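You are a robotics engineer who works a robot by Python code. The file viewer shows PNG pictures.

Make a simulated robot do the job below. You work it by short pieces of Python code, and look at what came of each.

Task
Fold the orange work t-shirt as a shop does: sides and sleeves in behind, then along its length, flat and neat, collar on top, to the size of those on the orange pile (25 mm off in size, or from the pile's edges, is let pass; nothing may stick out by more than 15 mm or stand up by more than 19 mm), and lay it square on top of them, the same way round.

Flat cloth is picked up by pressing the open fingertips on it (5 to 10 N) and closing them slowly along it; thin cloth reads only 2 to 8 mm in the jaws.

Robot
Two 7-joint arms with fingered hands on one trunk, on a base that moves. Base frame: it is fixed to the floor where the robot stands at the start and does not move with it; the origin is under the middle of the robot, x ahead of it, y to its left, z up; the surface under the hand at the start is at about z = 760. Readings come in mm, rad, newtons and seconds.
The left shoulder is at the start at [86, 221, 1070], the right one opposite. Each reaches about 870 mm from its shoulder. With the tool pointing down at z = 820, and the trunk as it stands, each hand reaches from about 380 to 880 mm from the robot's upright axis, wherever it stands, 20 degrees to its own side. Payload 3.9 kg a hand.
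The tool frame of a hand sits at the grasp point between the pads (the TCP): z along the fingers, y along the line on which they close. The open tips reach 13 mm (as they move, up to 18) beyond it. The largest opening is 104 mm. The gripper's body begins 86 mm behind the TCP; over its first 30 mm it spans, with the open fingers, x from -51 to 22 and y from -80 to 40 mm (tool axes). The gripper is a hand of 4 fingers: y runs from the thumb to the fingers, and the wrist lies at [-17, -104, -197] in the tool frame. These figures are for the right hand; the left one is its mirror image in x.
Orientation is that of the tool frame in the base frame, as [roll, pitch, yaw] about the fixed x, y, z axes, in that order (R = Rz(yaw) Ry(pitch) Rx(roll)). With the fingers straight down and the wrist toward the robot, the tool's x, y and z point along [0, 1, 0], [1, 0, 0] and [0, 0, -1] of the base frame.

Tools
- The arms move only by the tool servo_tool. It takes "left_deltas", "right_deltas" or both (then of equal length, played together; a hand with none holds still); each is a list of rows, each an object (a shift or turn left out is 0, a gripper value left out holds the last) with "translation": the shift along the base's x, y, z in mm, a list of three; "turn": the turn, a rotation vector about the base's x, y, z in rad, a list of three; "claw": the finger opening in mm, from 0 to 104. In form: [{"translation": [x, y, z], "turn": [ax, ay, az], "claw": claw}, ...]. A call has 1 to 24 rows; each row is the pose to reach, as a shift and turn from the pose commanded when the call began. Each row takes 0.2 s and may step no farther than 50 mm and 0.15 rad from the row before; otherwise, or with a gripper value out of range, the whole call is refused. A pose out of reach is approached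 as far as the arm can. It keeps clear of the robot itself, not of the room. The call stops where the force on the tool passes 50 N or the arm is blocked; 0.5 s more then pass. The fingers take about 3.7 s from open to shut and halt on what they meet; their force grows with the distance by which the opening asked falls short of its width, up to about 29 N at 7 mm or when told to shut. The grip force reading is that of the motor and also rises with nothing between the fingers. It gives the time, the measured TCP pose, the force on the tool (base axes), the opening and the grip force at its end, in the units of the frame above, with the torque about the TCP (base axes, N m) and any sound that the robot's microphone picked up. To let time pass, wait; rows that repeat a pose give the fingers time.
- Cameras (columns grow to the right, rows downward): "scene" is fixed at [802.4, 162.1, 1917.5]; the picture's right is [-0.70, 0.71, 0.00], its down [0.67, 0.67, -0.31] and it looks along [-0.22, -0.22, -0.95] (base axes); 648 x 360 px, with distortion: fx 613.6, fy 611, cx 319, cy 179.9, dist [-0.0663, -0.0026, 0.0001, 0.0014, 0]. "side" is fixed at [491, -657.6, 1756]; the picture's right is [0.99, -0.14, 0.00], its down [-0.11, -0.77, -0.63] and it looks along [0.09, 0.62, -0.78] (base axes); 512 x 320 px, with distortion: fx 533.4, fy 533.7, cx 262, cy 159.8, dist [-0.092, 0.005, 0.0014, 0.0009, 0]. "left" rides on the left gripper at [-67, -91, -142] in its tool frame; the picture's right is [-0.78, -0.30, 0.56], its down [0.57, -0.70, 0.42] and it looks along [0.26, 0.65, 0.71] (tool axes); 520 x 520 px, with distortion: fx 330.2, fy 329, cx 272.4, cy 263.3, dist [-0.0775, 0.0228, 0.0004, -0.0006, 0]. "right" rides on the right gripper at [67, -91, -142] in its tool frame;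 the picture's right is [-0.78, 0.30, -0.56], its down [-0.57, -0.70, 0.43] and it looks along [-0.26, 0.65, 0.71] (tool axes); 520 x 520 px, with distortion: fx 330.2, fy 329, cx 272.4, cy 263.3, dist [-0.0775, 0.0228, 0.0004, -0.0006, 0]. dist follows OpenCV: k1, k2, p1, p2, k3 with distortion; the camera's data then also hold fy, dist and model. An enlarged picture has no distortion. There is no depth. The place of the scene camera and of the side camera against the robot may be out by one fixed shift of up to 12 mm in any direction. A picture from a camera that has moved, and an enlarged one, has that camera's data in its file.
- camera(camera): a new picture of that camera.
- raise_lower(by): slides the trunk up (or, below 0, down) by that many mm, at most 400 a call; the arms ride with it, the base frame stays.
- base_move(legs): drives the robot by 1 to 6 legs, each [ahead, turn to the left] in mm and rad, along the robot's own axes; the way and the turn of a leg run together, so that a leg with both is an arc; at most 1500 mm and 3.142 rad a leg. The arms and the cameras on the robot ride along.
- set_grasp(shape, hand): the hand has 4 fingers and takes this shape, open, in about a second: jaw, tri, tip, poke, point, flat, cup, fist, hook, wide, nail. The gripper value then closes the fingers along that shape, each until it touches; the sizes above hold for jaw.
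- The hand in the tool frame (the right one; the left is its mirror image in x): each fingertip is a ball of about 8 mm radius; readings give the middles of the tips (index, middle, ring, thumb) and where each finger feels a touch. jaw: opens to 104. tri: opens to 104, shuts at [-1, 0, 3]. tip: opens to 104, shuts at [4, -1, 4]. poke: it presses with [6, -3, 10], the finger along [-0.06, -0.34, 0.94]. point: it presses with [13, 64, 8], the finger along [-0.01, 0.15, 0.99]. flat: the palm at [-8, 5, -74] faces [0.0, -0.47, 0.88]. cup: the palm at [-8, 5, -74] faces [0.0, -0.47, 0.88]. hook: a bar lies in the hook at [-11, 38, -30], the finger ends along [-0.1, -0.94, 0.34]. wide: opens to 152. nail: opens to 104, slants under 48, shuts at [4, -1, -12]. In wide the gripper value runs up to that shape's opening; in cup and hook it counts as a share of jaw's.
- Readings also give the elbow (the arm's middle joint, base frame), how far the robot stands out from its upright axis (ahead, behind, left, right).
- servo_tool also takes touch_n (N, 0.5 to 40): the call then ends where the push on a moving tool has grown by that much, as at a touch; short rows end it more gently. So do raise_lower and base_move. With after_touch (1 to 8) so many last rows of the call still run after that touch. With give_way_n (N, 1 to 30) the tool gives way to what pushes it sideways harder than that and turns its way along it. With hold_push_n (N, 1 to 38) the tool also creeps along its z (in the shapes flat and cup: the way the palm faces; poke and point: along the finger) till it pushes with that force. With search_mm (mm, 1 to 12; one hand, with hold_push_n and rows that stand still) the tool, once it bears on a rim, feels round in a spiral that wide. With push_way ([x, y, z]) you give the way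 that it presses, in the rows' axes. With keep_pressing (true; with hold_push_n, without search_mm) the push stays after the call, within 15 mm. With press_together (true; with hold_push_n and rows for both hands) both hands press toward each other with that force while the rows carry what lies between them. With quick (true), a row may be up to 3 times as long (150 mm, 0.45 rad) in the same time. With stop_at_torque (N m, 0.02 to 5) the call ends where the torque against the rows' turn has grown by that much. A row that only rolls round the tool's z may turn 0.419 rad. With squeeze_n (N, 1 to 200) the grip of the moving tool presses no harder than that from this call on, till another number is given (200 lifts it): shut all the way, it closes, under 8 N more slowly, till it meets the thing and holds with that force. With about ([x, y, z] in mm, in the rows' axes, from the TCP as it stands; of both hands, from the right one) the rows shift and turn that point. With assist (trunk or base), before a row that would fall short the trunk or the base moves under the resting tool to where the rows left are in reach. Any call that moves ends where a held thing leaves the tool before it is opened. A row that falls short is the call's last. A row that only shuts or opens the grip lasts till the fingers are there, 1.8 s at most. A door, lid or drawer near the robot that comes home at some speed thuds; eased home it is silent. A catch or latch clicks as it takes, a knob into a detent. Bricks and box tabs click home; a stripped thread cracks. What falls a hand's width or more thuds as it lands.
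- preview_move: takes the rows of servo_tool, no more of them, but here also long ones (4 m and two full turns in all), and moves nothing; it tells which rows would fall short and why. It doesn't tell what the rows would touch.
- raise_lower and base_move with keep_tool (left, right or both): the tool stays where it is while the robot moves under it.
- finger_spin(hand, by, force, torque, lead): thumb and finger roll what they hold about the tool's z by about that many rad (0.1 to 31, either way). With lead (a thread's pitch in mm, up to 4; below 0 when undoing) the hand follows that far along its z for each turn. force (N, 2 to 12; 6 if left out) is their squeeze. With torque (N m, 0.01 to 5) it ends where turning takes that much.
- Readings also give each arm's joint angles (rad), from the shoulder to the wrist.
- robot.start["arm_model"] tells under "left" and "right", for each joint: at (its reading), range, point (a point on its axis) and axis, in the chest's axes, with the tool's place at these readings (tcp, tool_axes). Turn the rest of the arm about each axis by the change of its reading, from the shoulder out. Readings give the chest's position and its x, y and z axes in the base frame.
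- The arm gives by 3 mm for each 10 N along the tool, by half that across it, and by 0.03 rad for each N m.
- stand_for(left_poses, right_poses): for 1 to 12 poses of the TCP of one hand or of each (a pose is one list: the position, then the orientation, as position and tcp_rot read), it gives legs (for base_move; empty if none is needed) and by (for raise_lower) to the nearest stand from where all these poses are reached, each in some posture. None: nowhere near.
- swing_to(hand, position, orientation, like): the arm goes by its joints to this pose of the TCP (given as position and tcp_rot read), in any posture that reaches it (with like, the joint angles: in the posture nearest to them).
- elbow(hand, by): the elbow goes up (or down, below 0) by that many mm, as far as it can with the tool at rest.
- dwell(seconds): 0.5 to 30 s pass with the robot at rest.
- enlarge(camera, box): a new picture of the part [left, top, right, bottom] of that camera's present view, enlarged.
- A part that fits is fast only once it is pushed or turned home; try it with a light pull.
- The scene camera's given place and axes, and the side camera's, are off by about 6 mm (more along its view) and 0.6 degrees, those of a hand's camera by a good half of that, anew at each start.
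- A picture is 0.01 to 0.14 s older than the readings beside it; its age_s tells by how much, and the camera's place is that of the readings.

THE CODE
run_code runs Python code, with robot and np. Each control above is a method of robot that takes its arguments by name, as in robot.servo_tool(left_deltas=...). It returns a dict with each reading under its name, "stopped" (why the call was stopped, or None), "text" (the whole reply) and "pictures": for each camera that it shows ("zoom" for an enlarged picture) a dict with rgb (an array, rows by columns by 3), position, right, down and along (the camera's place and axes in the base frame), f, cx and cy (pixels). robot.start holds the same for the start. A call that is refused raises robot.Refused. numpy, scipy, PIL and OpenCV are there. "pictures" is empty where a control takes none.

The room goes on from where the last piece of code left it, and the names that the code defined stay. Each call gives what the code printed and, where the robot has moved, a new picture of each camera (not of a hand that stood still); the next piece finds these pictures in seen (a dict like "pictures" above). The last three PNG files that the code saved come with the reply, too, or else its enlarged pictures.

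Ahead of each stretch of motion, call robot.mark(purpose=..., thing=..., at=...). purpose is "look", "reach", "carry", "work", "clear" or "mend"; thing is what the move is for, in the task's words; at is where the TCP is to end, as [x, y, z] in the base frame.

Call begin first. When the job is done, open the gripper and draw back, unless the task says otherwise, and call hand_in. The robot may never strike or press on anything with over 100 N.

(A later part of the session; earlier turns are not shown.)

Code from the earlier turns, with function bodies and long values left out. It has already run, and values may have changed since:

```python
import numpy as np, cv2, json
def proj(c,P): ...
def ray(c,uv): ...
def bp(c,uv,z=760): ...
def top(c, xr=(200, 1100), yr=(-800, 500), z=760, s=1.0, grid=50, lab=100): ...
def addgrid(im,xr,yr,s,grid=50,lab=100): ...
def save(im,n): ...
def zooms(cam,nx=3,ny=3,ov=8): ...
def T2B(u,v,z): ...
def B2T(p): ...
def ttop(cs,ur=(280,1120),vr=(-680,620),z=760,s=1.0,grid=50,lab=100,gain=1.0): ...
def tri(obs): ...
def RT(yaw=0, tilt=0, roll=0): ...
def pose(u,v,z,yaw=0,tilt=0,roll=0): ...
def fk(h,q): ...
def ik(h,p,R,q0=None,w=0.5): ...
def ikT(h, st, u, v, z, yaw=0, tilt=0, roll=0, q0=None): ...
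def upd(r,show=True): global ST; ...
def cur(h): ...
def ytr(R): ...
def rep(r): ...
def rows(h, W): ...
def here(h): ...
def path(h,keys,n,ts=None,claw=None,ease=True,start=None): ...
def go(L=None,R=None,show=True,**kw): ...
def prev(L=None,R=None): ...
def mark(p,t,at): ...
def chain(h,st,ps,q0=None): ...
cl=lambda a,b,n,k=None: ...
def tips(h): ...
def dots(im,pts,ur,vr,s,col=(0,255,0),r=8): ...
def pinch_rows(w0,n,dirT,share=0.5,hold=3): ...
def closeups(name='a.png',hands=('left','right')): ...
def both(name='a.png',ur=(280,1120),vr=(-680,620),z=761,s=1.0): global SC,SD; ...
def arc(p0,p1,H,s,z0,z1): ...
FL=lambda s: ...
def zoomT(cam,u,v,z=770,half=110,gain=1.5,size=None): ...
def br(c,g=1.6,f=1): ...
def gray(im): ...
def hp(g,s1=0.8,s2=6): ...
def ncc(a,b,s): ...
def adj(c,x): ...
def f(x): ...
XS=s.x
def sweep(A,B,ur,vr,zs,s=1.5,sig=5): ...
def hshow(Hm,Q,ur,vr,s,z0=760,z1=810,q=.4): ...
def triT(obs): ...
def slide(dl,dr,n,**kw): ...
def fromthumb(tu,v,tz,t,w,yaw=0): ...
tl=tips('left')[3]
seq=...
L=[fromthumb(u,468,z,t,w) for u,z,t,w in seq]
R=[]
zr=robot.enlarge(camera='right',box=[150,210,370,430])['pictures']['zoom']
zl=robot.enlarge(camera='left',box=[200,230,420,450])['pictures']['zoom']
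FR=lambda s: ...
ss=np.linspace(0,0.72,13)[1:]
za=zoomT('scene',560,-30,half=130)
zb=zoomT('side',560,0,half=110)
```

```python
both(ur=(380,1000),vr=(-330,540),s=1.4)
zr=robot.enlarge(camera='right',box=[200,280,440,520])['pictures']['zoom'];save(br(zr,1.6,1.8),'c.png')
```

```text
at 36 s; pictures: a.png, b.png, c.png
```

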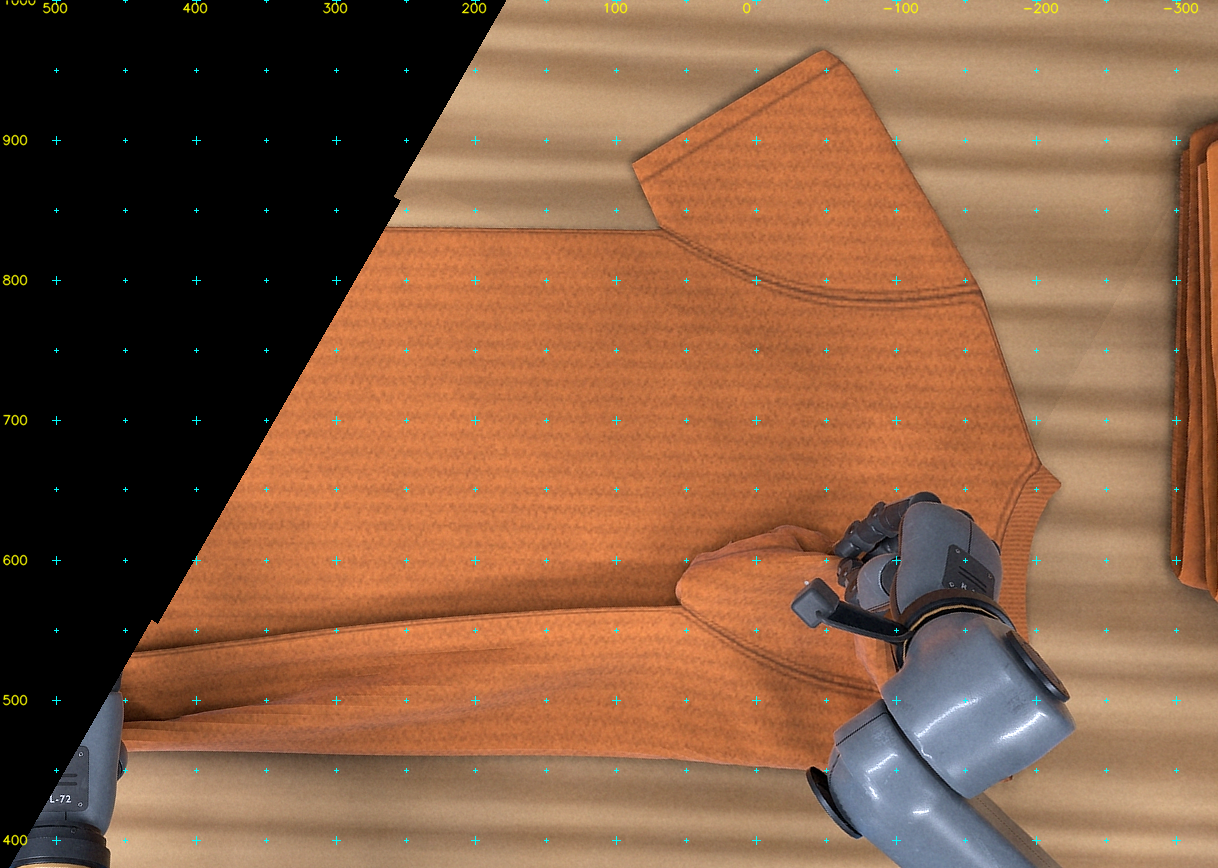

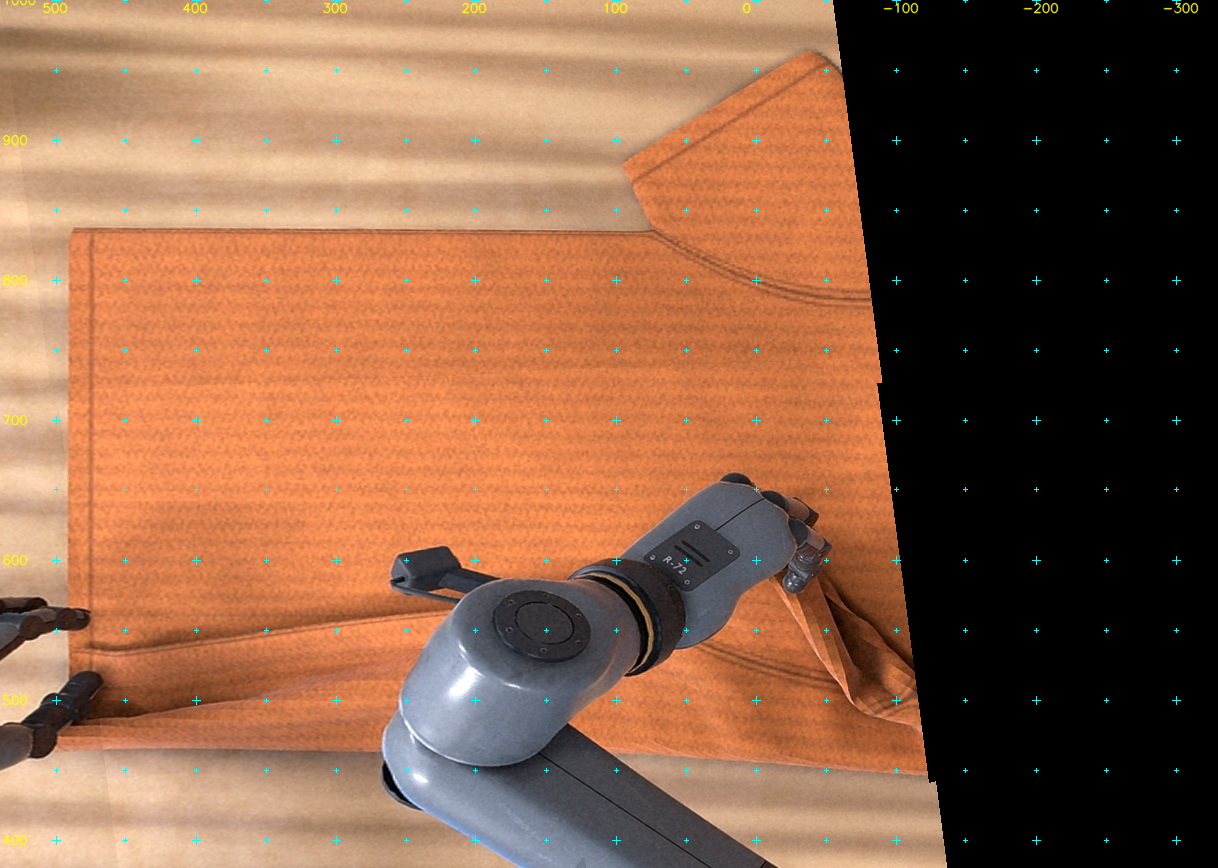

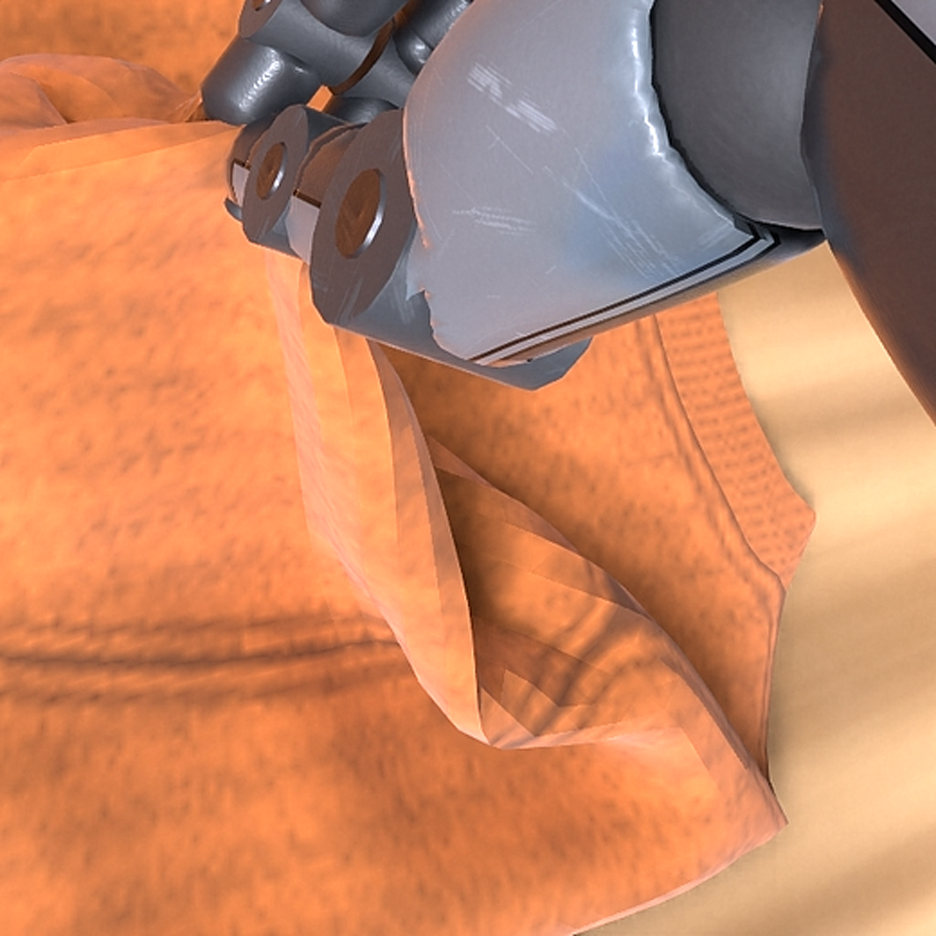

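```python
zr=robot.enlarge(camera='right',box=[40,240,290,490])['pictures']['zoom'];save(br(zr,1.6,1.9),'a.png')
za=zoomT('scene',595,0,z=790,half=60);save(br(za,1.8,2),'b.png')
zl=robot.enlarge(camera='left',box=[360,60,520,320])['pictures']['zoom'];
c=robot.camera(camera='left')['pictures']['left'];print(proj(c,T2B(600,-20,790)))
zb=zoomT('side',540,-50,z=790,half=60);save(br(zb,1.6,2),'c.png')
```

```text
[-10000.          -8458.75884795]
at 36 s; pictures: a.png, b.png, c.png
```

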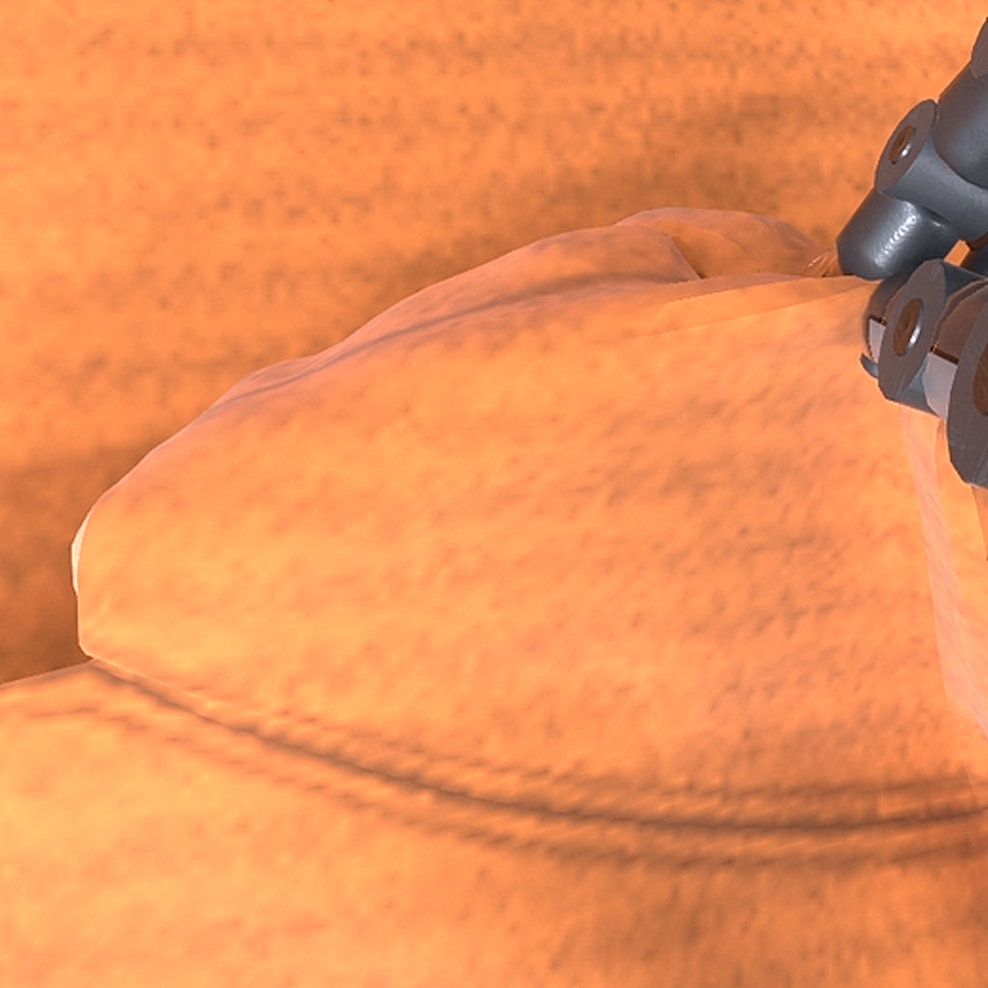

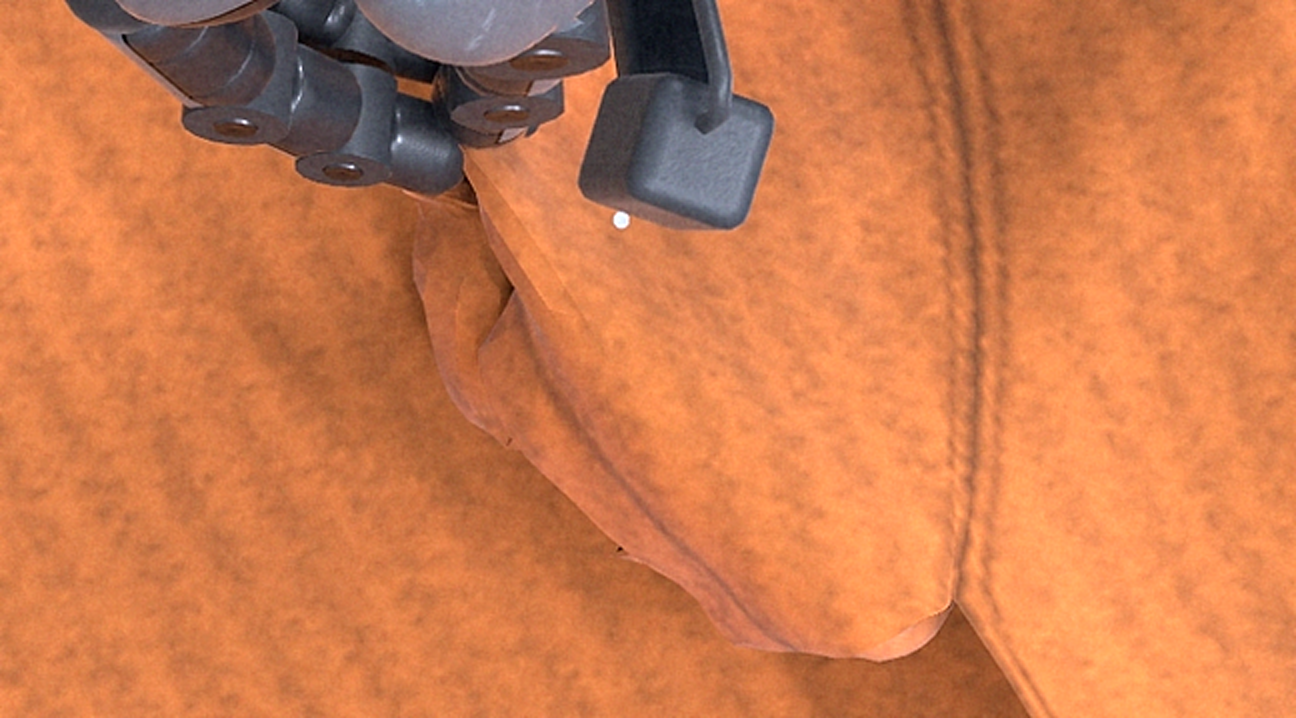

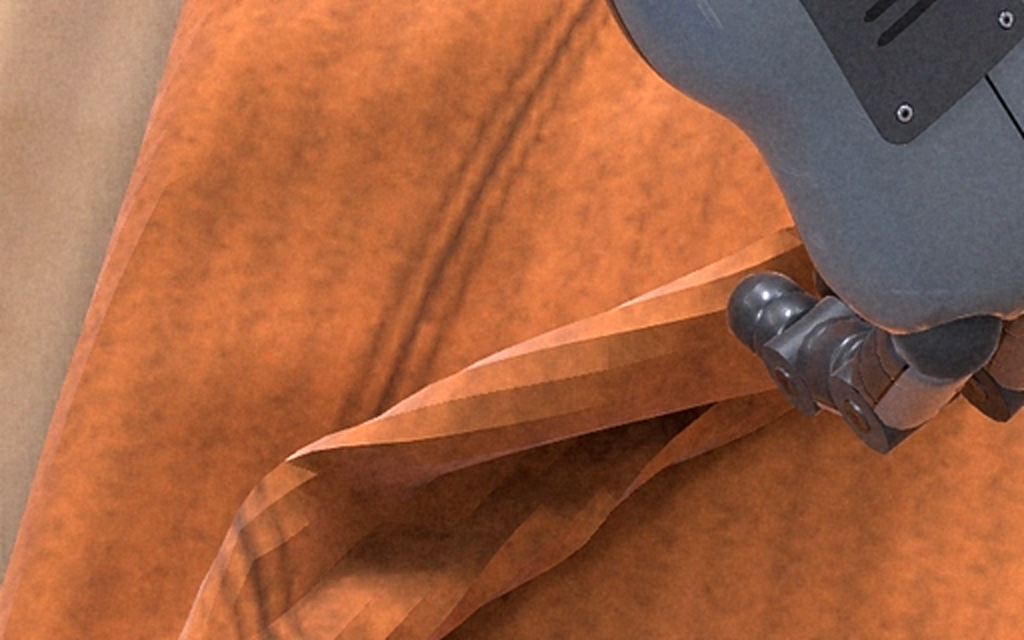

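```python
mark('mend','sleeve of the orange t-shirt',(570,-30,784))
R=path('right',[(592,-36,803,-36,-8,0),(570,-30,785,-34,0,0)],10)
L=path('left',[(533,468,800,0,18,0),(505,468,835,0,8,0)],10,claw=32)
r=go(L,R)
both(ur=(380,1000),vr=(-330,540),s=1.4)
```

```text
t 38.0 stopped: None
  left T [504.4 468.5 834.1] ytr [ 0.2  7.7 -0.3] F [-0.4  0.3  0.4] w 31.7 g 0.0 q [ 0.27  1.09 -0.61  1.76  0.74 -0.64  0.45]
  right T [570.8 -30.2 785.5] ytr [-33.9  -0.   -0.1] F [ 0.  -0.1  0.2] w 1.8 g 28.9 q [ 0.26  0.35 -0.69  1.67 -0.21 -1.65  1.57]
  base [3.2 1.1] 15.5 chest z 1211.5
   left joints allow a turn about the tool's z of [3.142, -3.316]
   right joints allow a turn about the tool's z of [1.047, -4.712]
at 38 s; pictures: scene, right, left, side, a.png, b.png
```

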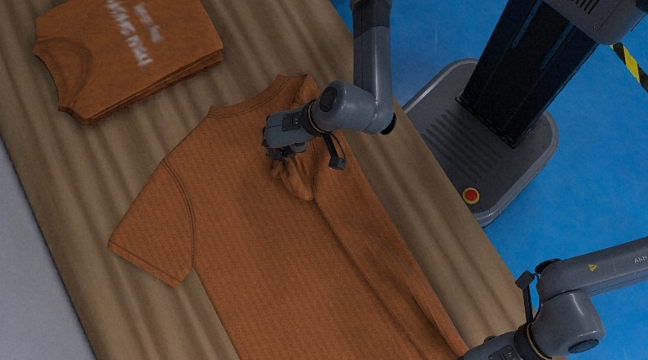

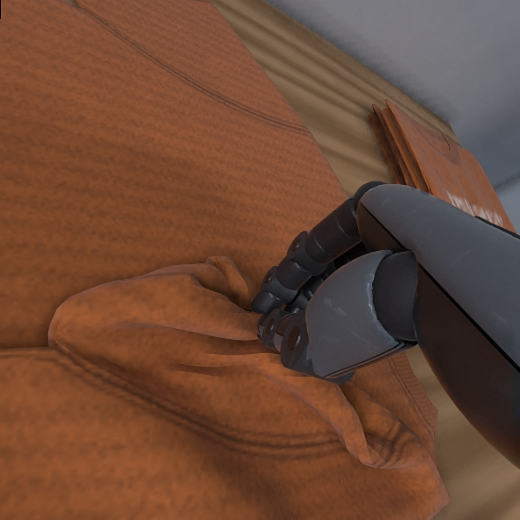

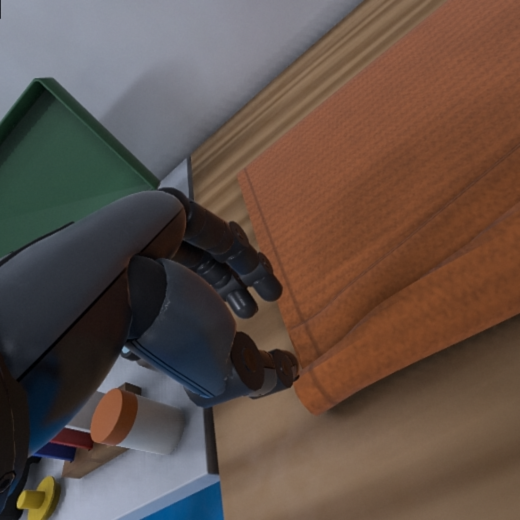

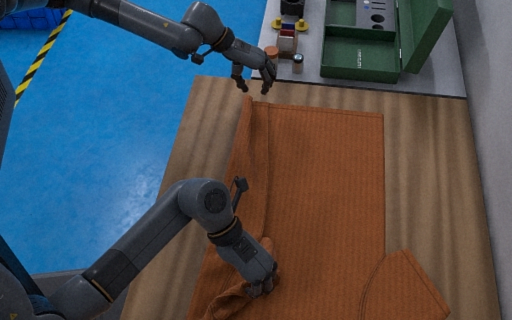

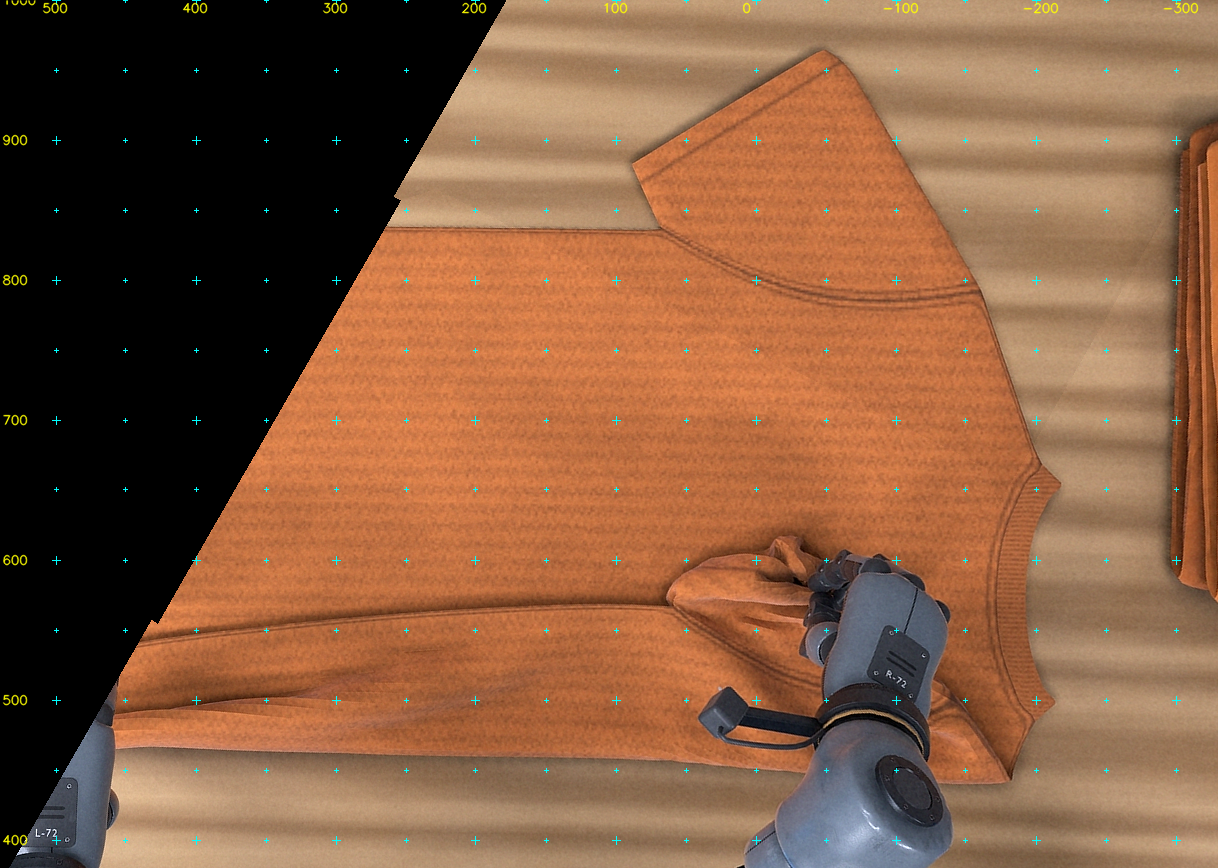

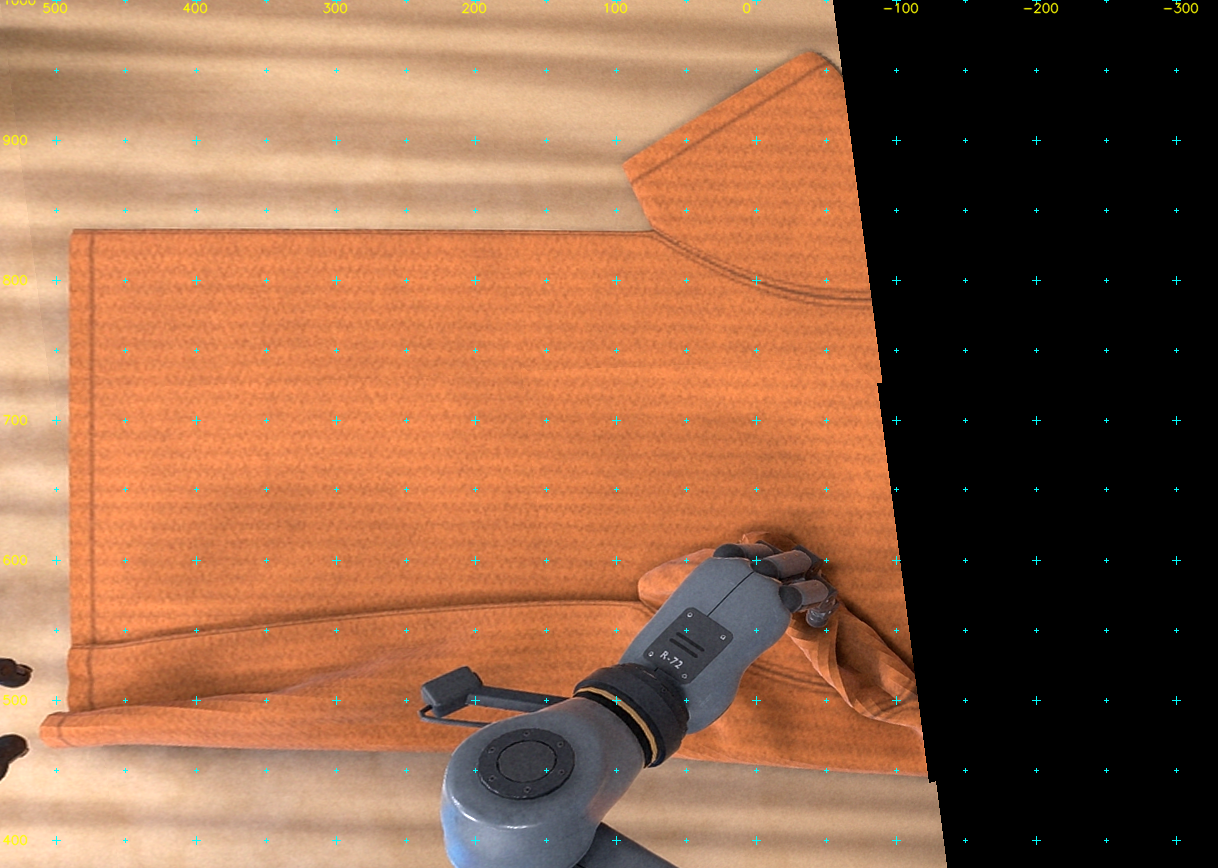

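```python
mark('clear','sleeve of the orange t-shirt',(560,-110,880))
R=[(571,-30,785,-34,0,0,6),(571,-30,785,-34,0,0,12),(571,-30,786,-34,0,0,18),(571,-30,790,-34,0,0,24)]
R+=path('right',[(570,-36,825,-28,2,0),(565,-130,885,-5,8,0)],8,claw=cl(24,36,8),start=np.array(R[-1][:6],float))
r=go(None,R)
both(ur=(380,1000),vr=(-330,540),s=1.4)
za=zoomT('scene',540,-50,half=110);save(br(za,1.8,2),'c.png')
```

```text
t 41.5 stopped: None
  left T [504.9 468.2 834.2] ytr [ 0.2  7.8 -0.3] F [-0.7 -0.1  0.4] w 31.7 g 0.1 q [ 0.27  1.09 -0.61  1.76  0.74 -0.63  0.45]
  right T [ 564.7 -130.5  885.3] ytr [-4.9  8.  -0.1] F [-0.1 -0.3  0.2] w 33.5 g 0.1 q [-0.03  0.79 -0.45  2.21 -0.   -1.35  1.11]
  base [3.2 1.1] 15.5 chest z 1211.8
   right joints allow a turn about the tool's z of [1.396, -4.538]
at 41 s; pictures: scene, right, side, a.png, b.png, c.png
```

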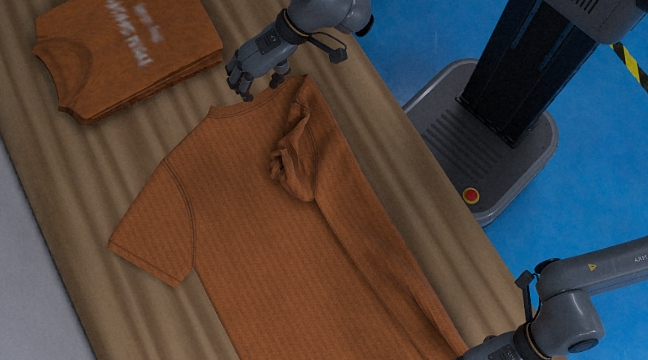

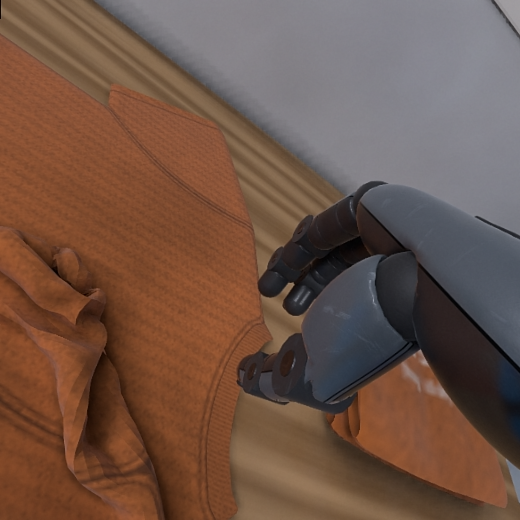

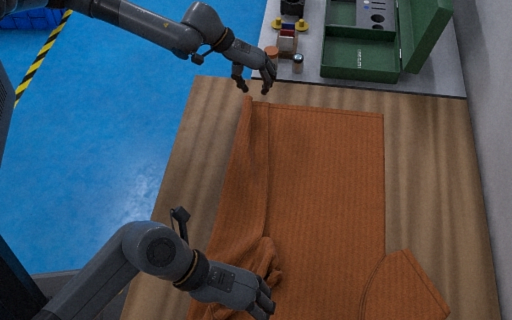

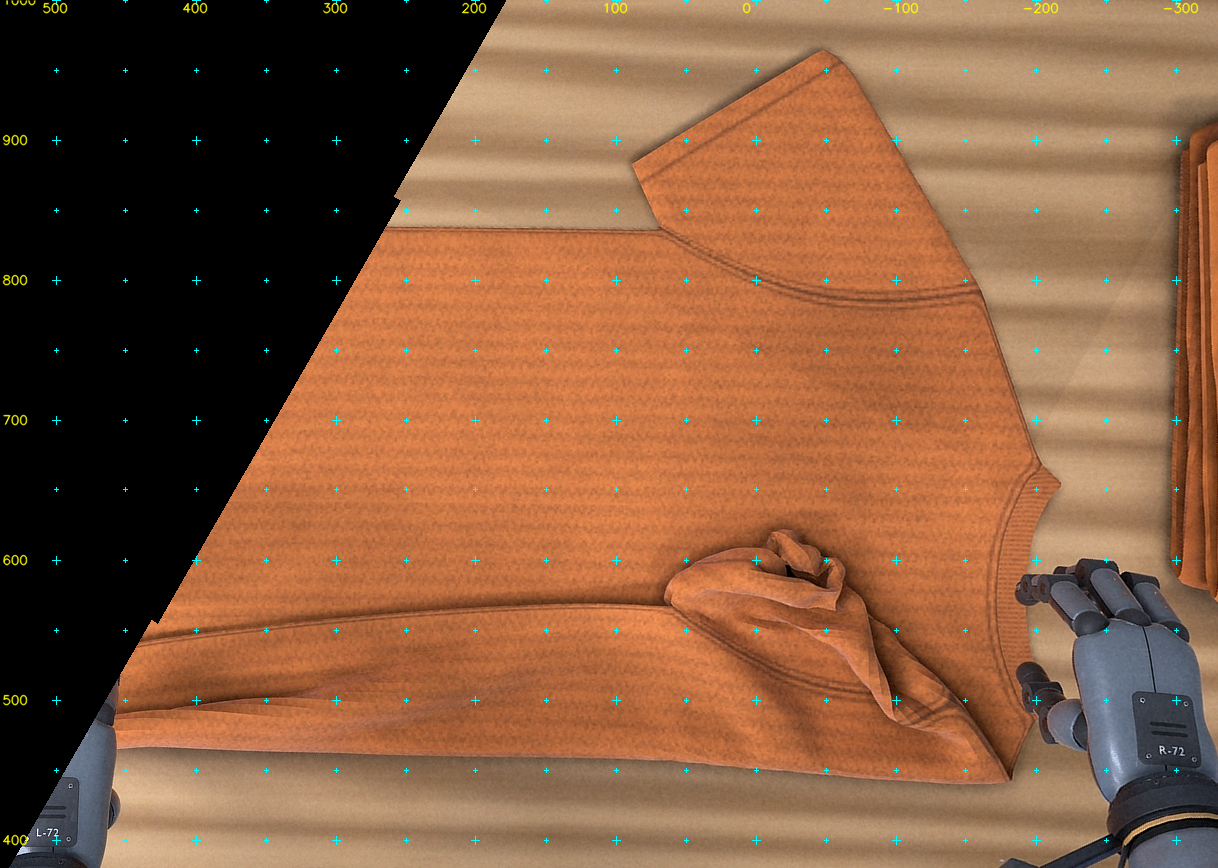

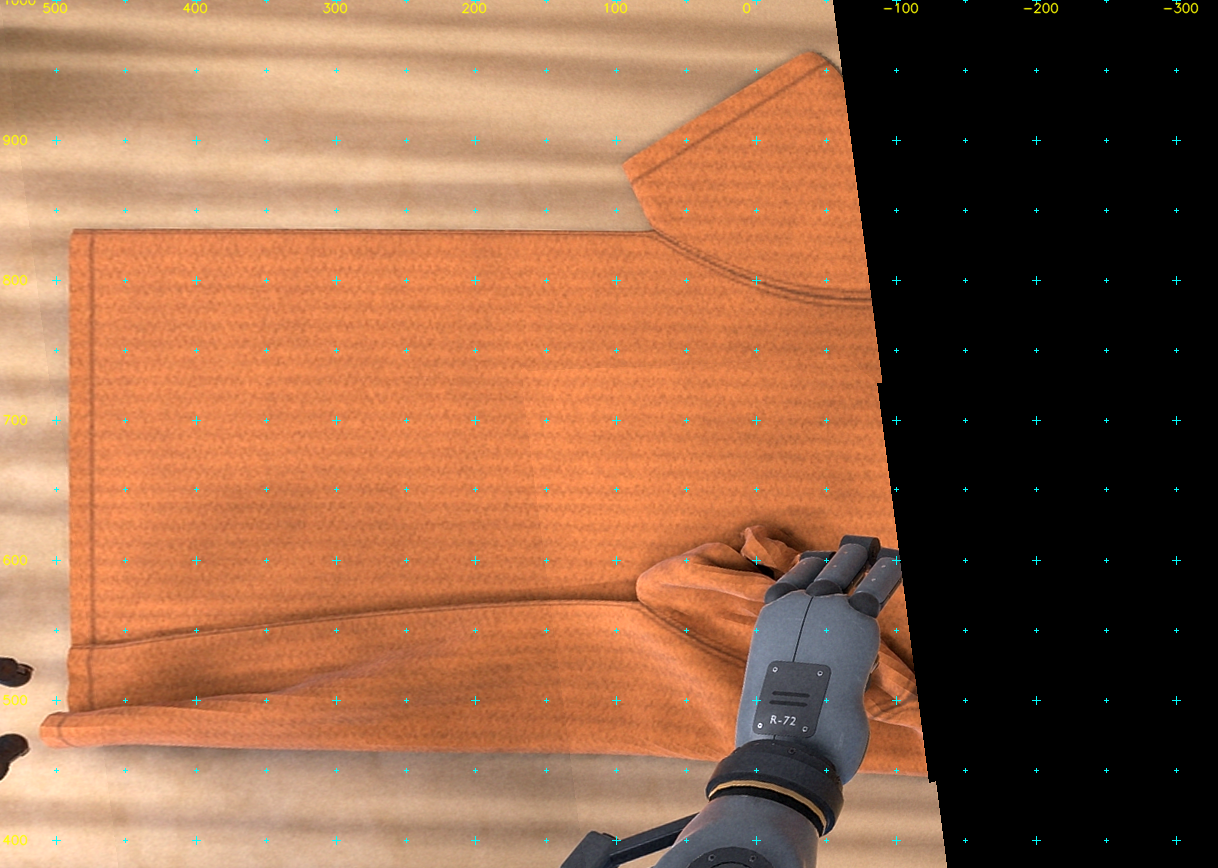

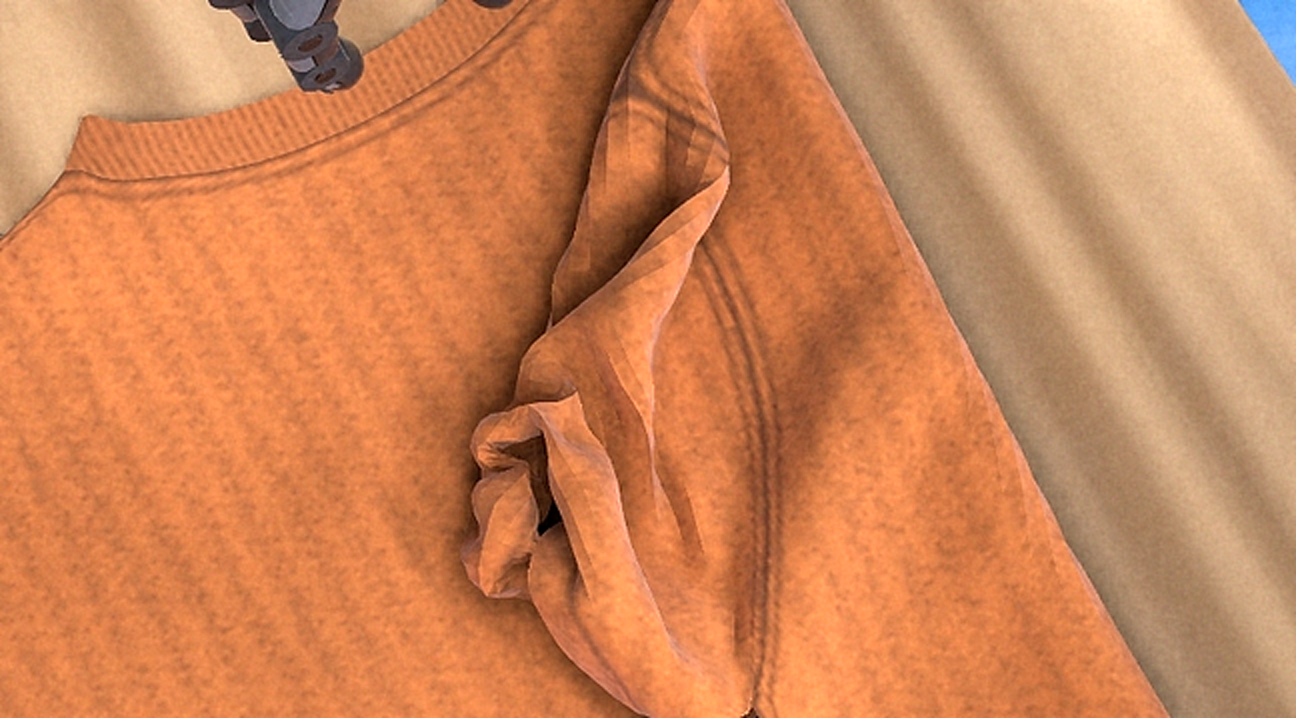

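```python
zr=robot.enlarge(camera='right',box=[0,215,170,385])['pictures']['zoom'];zr2=robot.enlarge(camera='right',box=[0,340,180,520])['pictures']['zoom']
save(np.hstack([br(zr,1.7,1.5),br(zr2,1.7,1.5)]),'a.png')
za=zoomT('scene',585,-15,z=780,half=48);save(br(za,1.9,2),'b.png')
ur,vr=(420,660),(-60,520)
A=[zoomT('scene',540,v,half=100) for v in (0,130,260,390)];B=adj([zoomT('side',540,v,half=90) for v in (0,130,260,390)],XS)
Hm,Q=sweep(A,B,ur,vr,np.arange(756,816,1.),s=2.2,sig=8)
save(np.vstack([ttop(A,ur,vr,775,2.2,grid=20,gain=1.6),hshow(Hm,Q,ur,vr,2.2)]),'c.png')
```

```text
at 41 s; pictures: a.png, b.png, c.png
```

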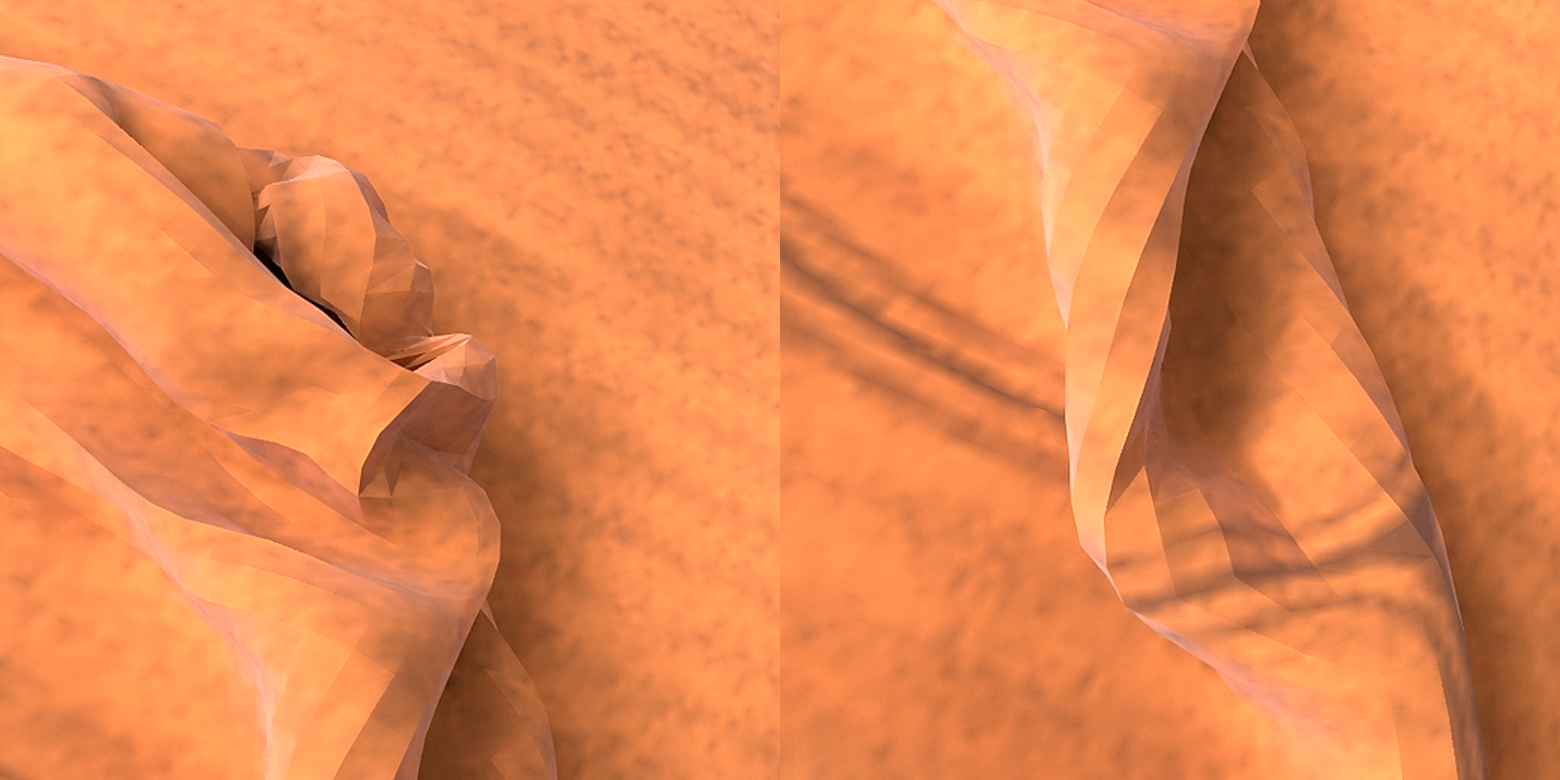

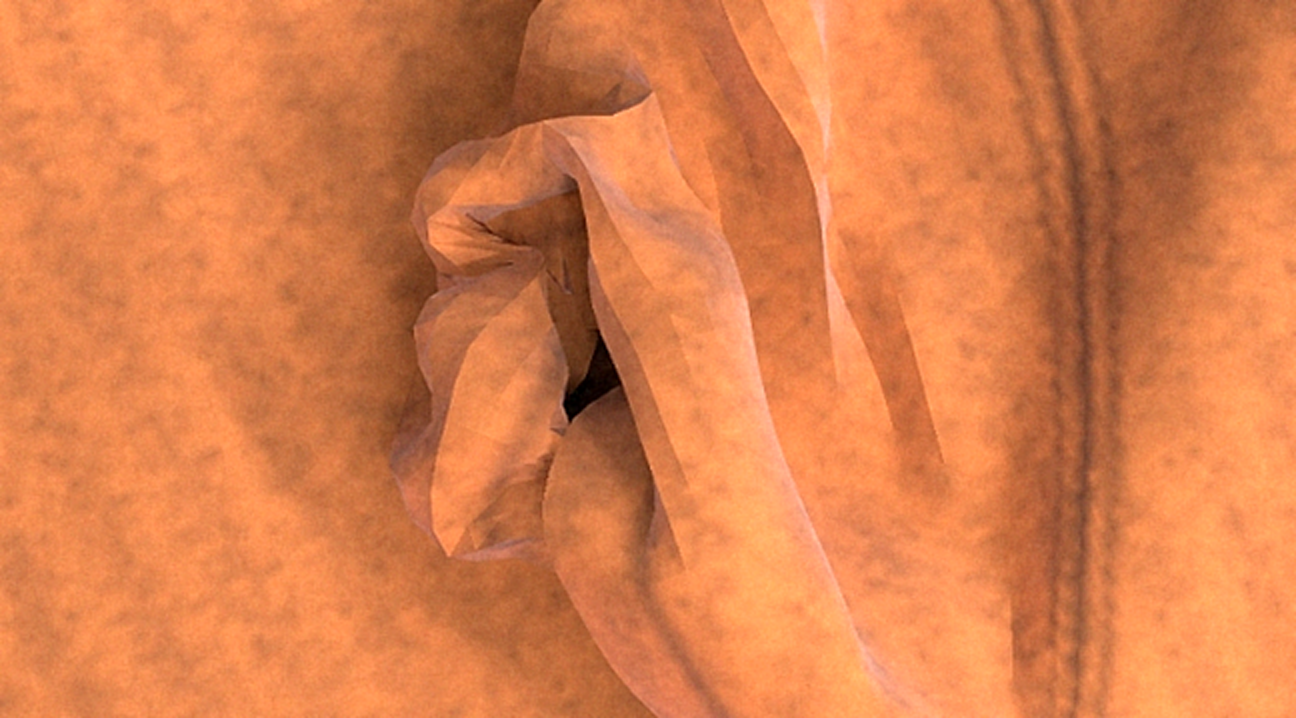

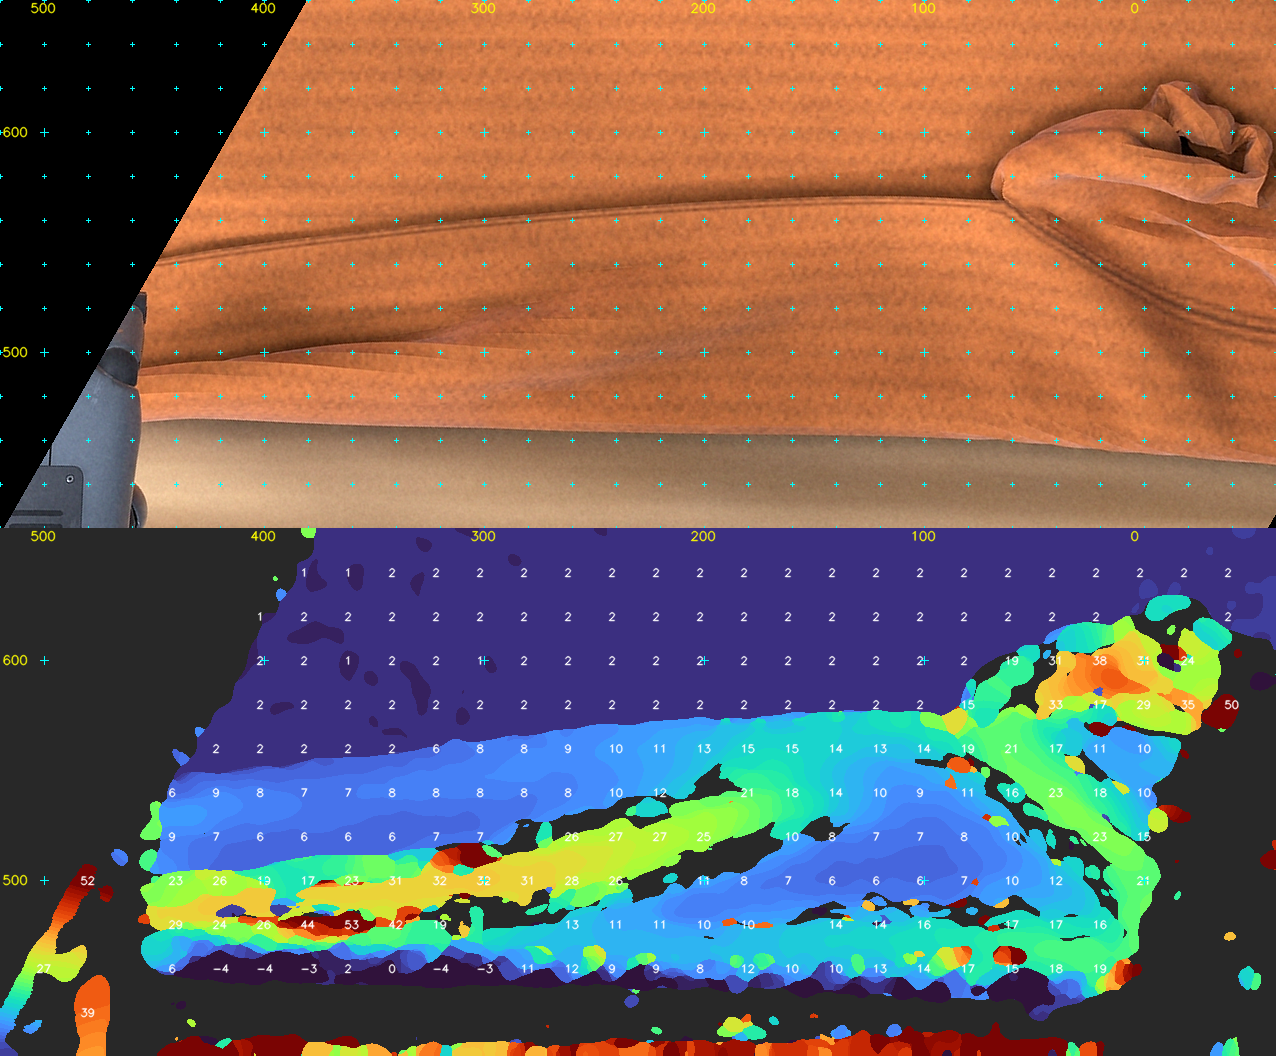

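```python
import time
RA=[robot.enlarge(camera='right',box=[0,200,200,400])['pictures']['zoom'],robot.enlarge(camera='right',box=[0,330,190,520])['pictures']['zoom']]
mark('mend','bunched sleeve of the orange t-shirt',(617,-16,815))
R=path('right',[(600,-60,860,45,3,0),(617,-16,818,80,0,0)],15,claw=cl(34,44,15))
r=go(None,R)
RB=[robot.enlarge(camera='right',box=[130,220,350,440])['pictures']['zoom']]
save(br(RB[0],1.7,1.8),'a.png')
ur,vr=(520,680),(-110,70)
Hm,Q=sweep(RA,RB,ur,vr,np.arange(754,810,1.),s=3.5,sig=8)
save(np.hstack([dots(ttop(RB,ur,vr,778,3.5,grid=20,lab=20,gain=1.6),tips('right'),ur,vr,3.5),dots(ttop(RA,ur,vr,778,3.5,grid=20,lab=20,gain=1.6),tips('right'),ur,vr,3.5)]),'b.png')
```

```text
t 44.9 stopped: None
  left T [504.9 468.3 833.9] ytr [ 0.2  7.8 -0.3] F [-0.7  0.1  0.3] w 31.7 g 0.1 q [ 0.27  1.09 -0.61  1.76  0.74 -0.63  0.45]
  right T [617.  -15.  817.5] ytr [79.9  0.3  0.3] F [-0.  -0.7  0.2] w 41.8 g 0.0 q [ 0.59  0.88 -0.74  1.6   1.4  -0.96 -0.61]
  base [3.2 1.1] 15.5 chest z 1212.3
   right joints allow a turn about the tool's z of [3.84, -1.745]
at 45 s; pictures: scene, right, side, a.png, b.png
```

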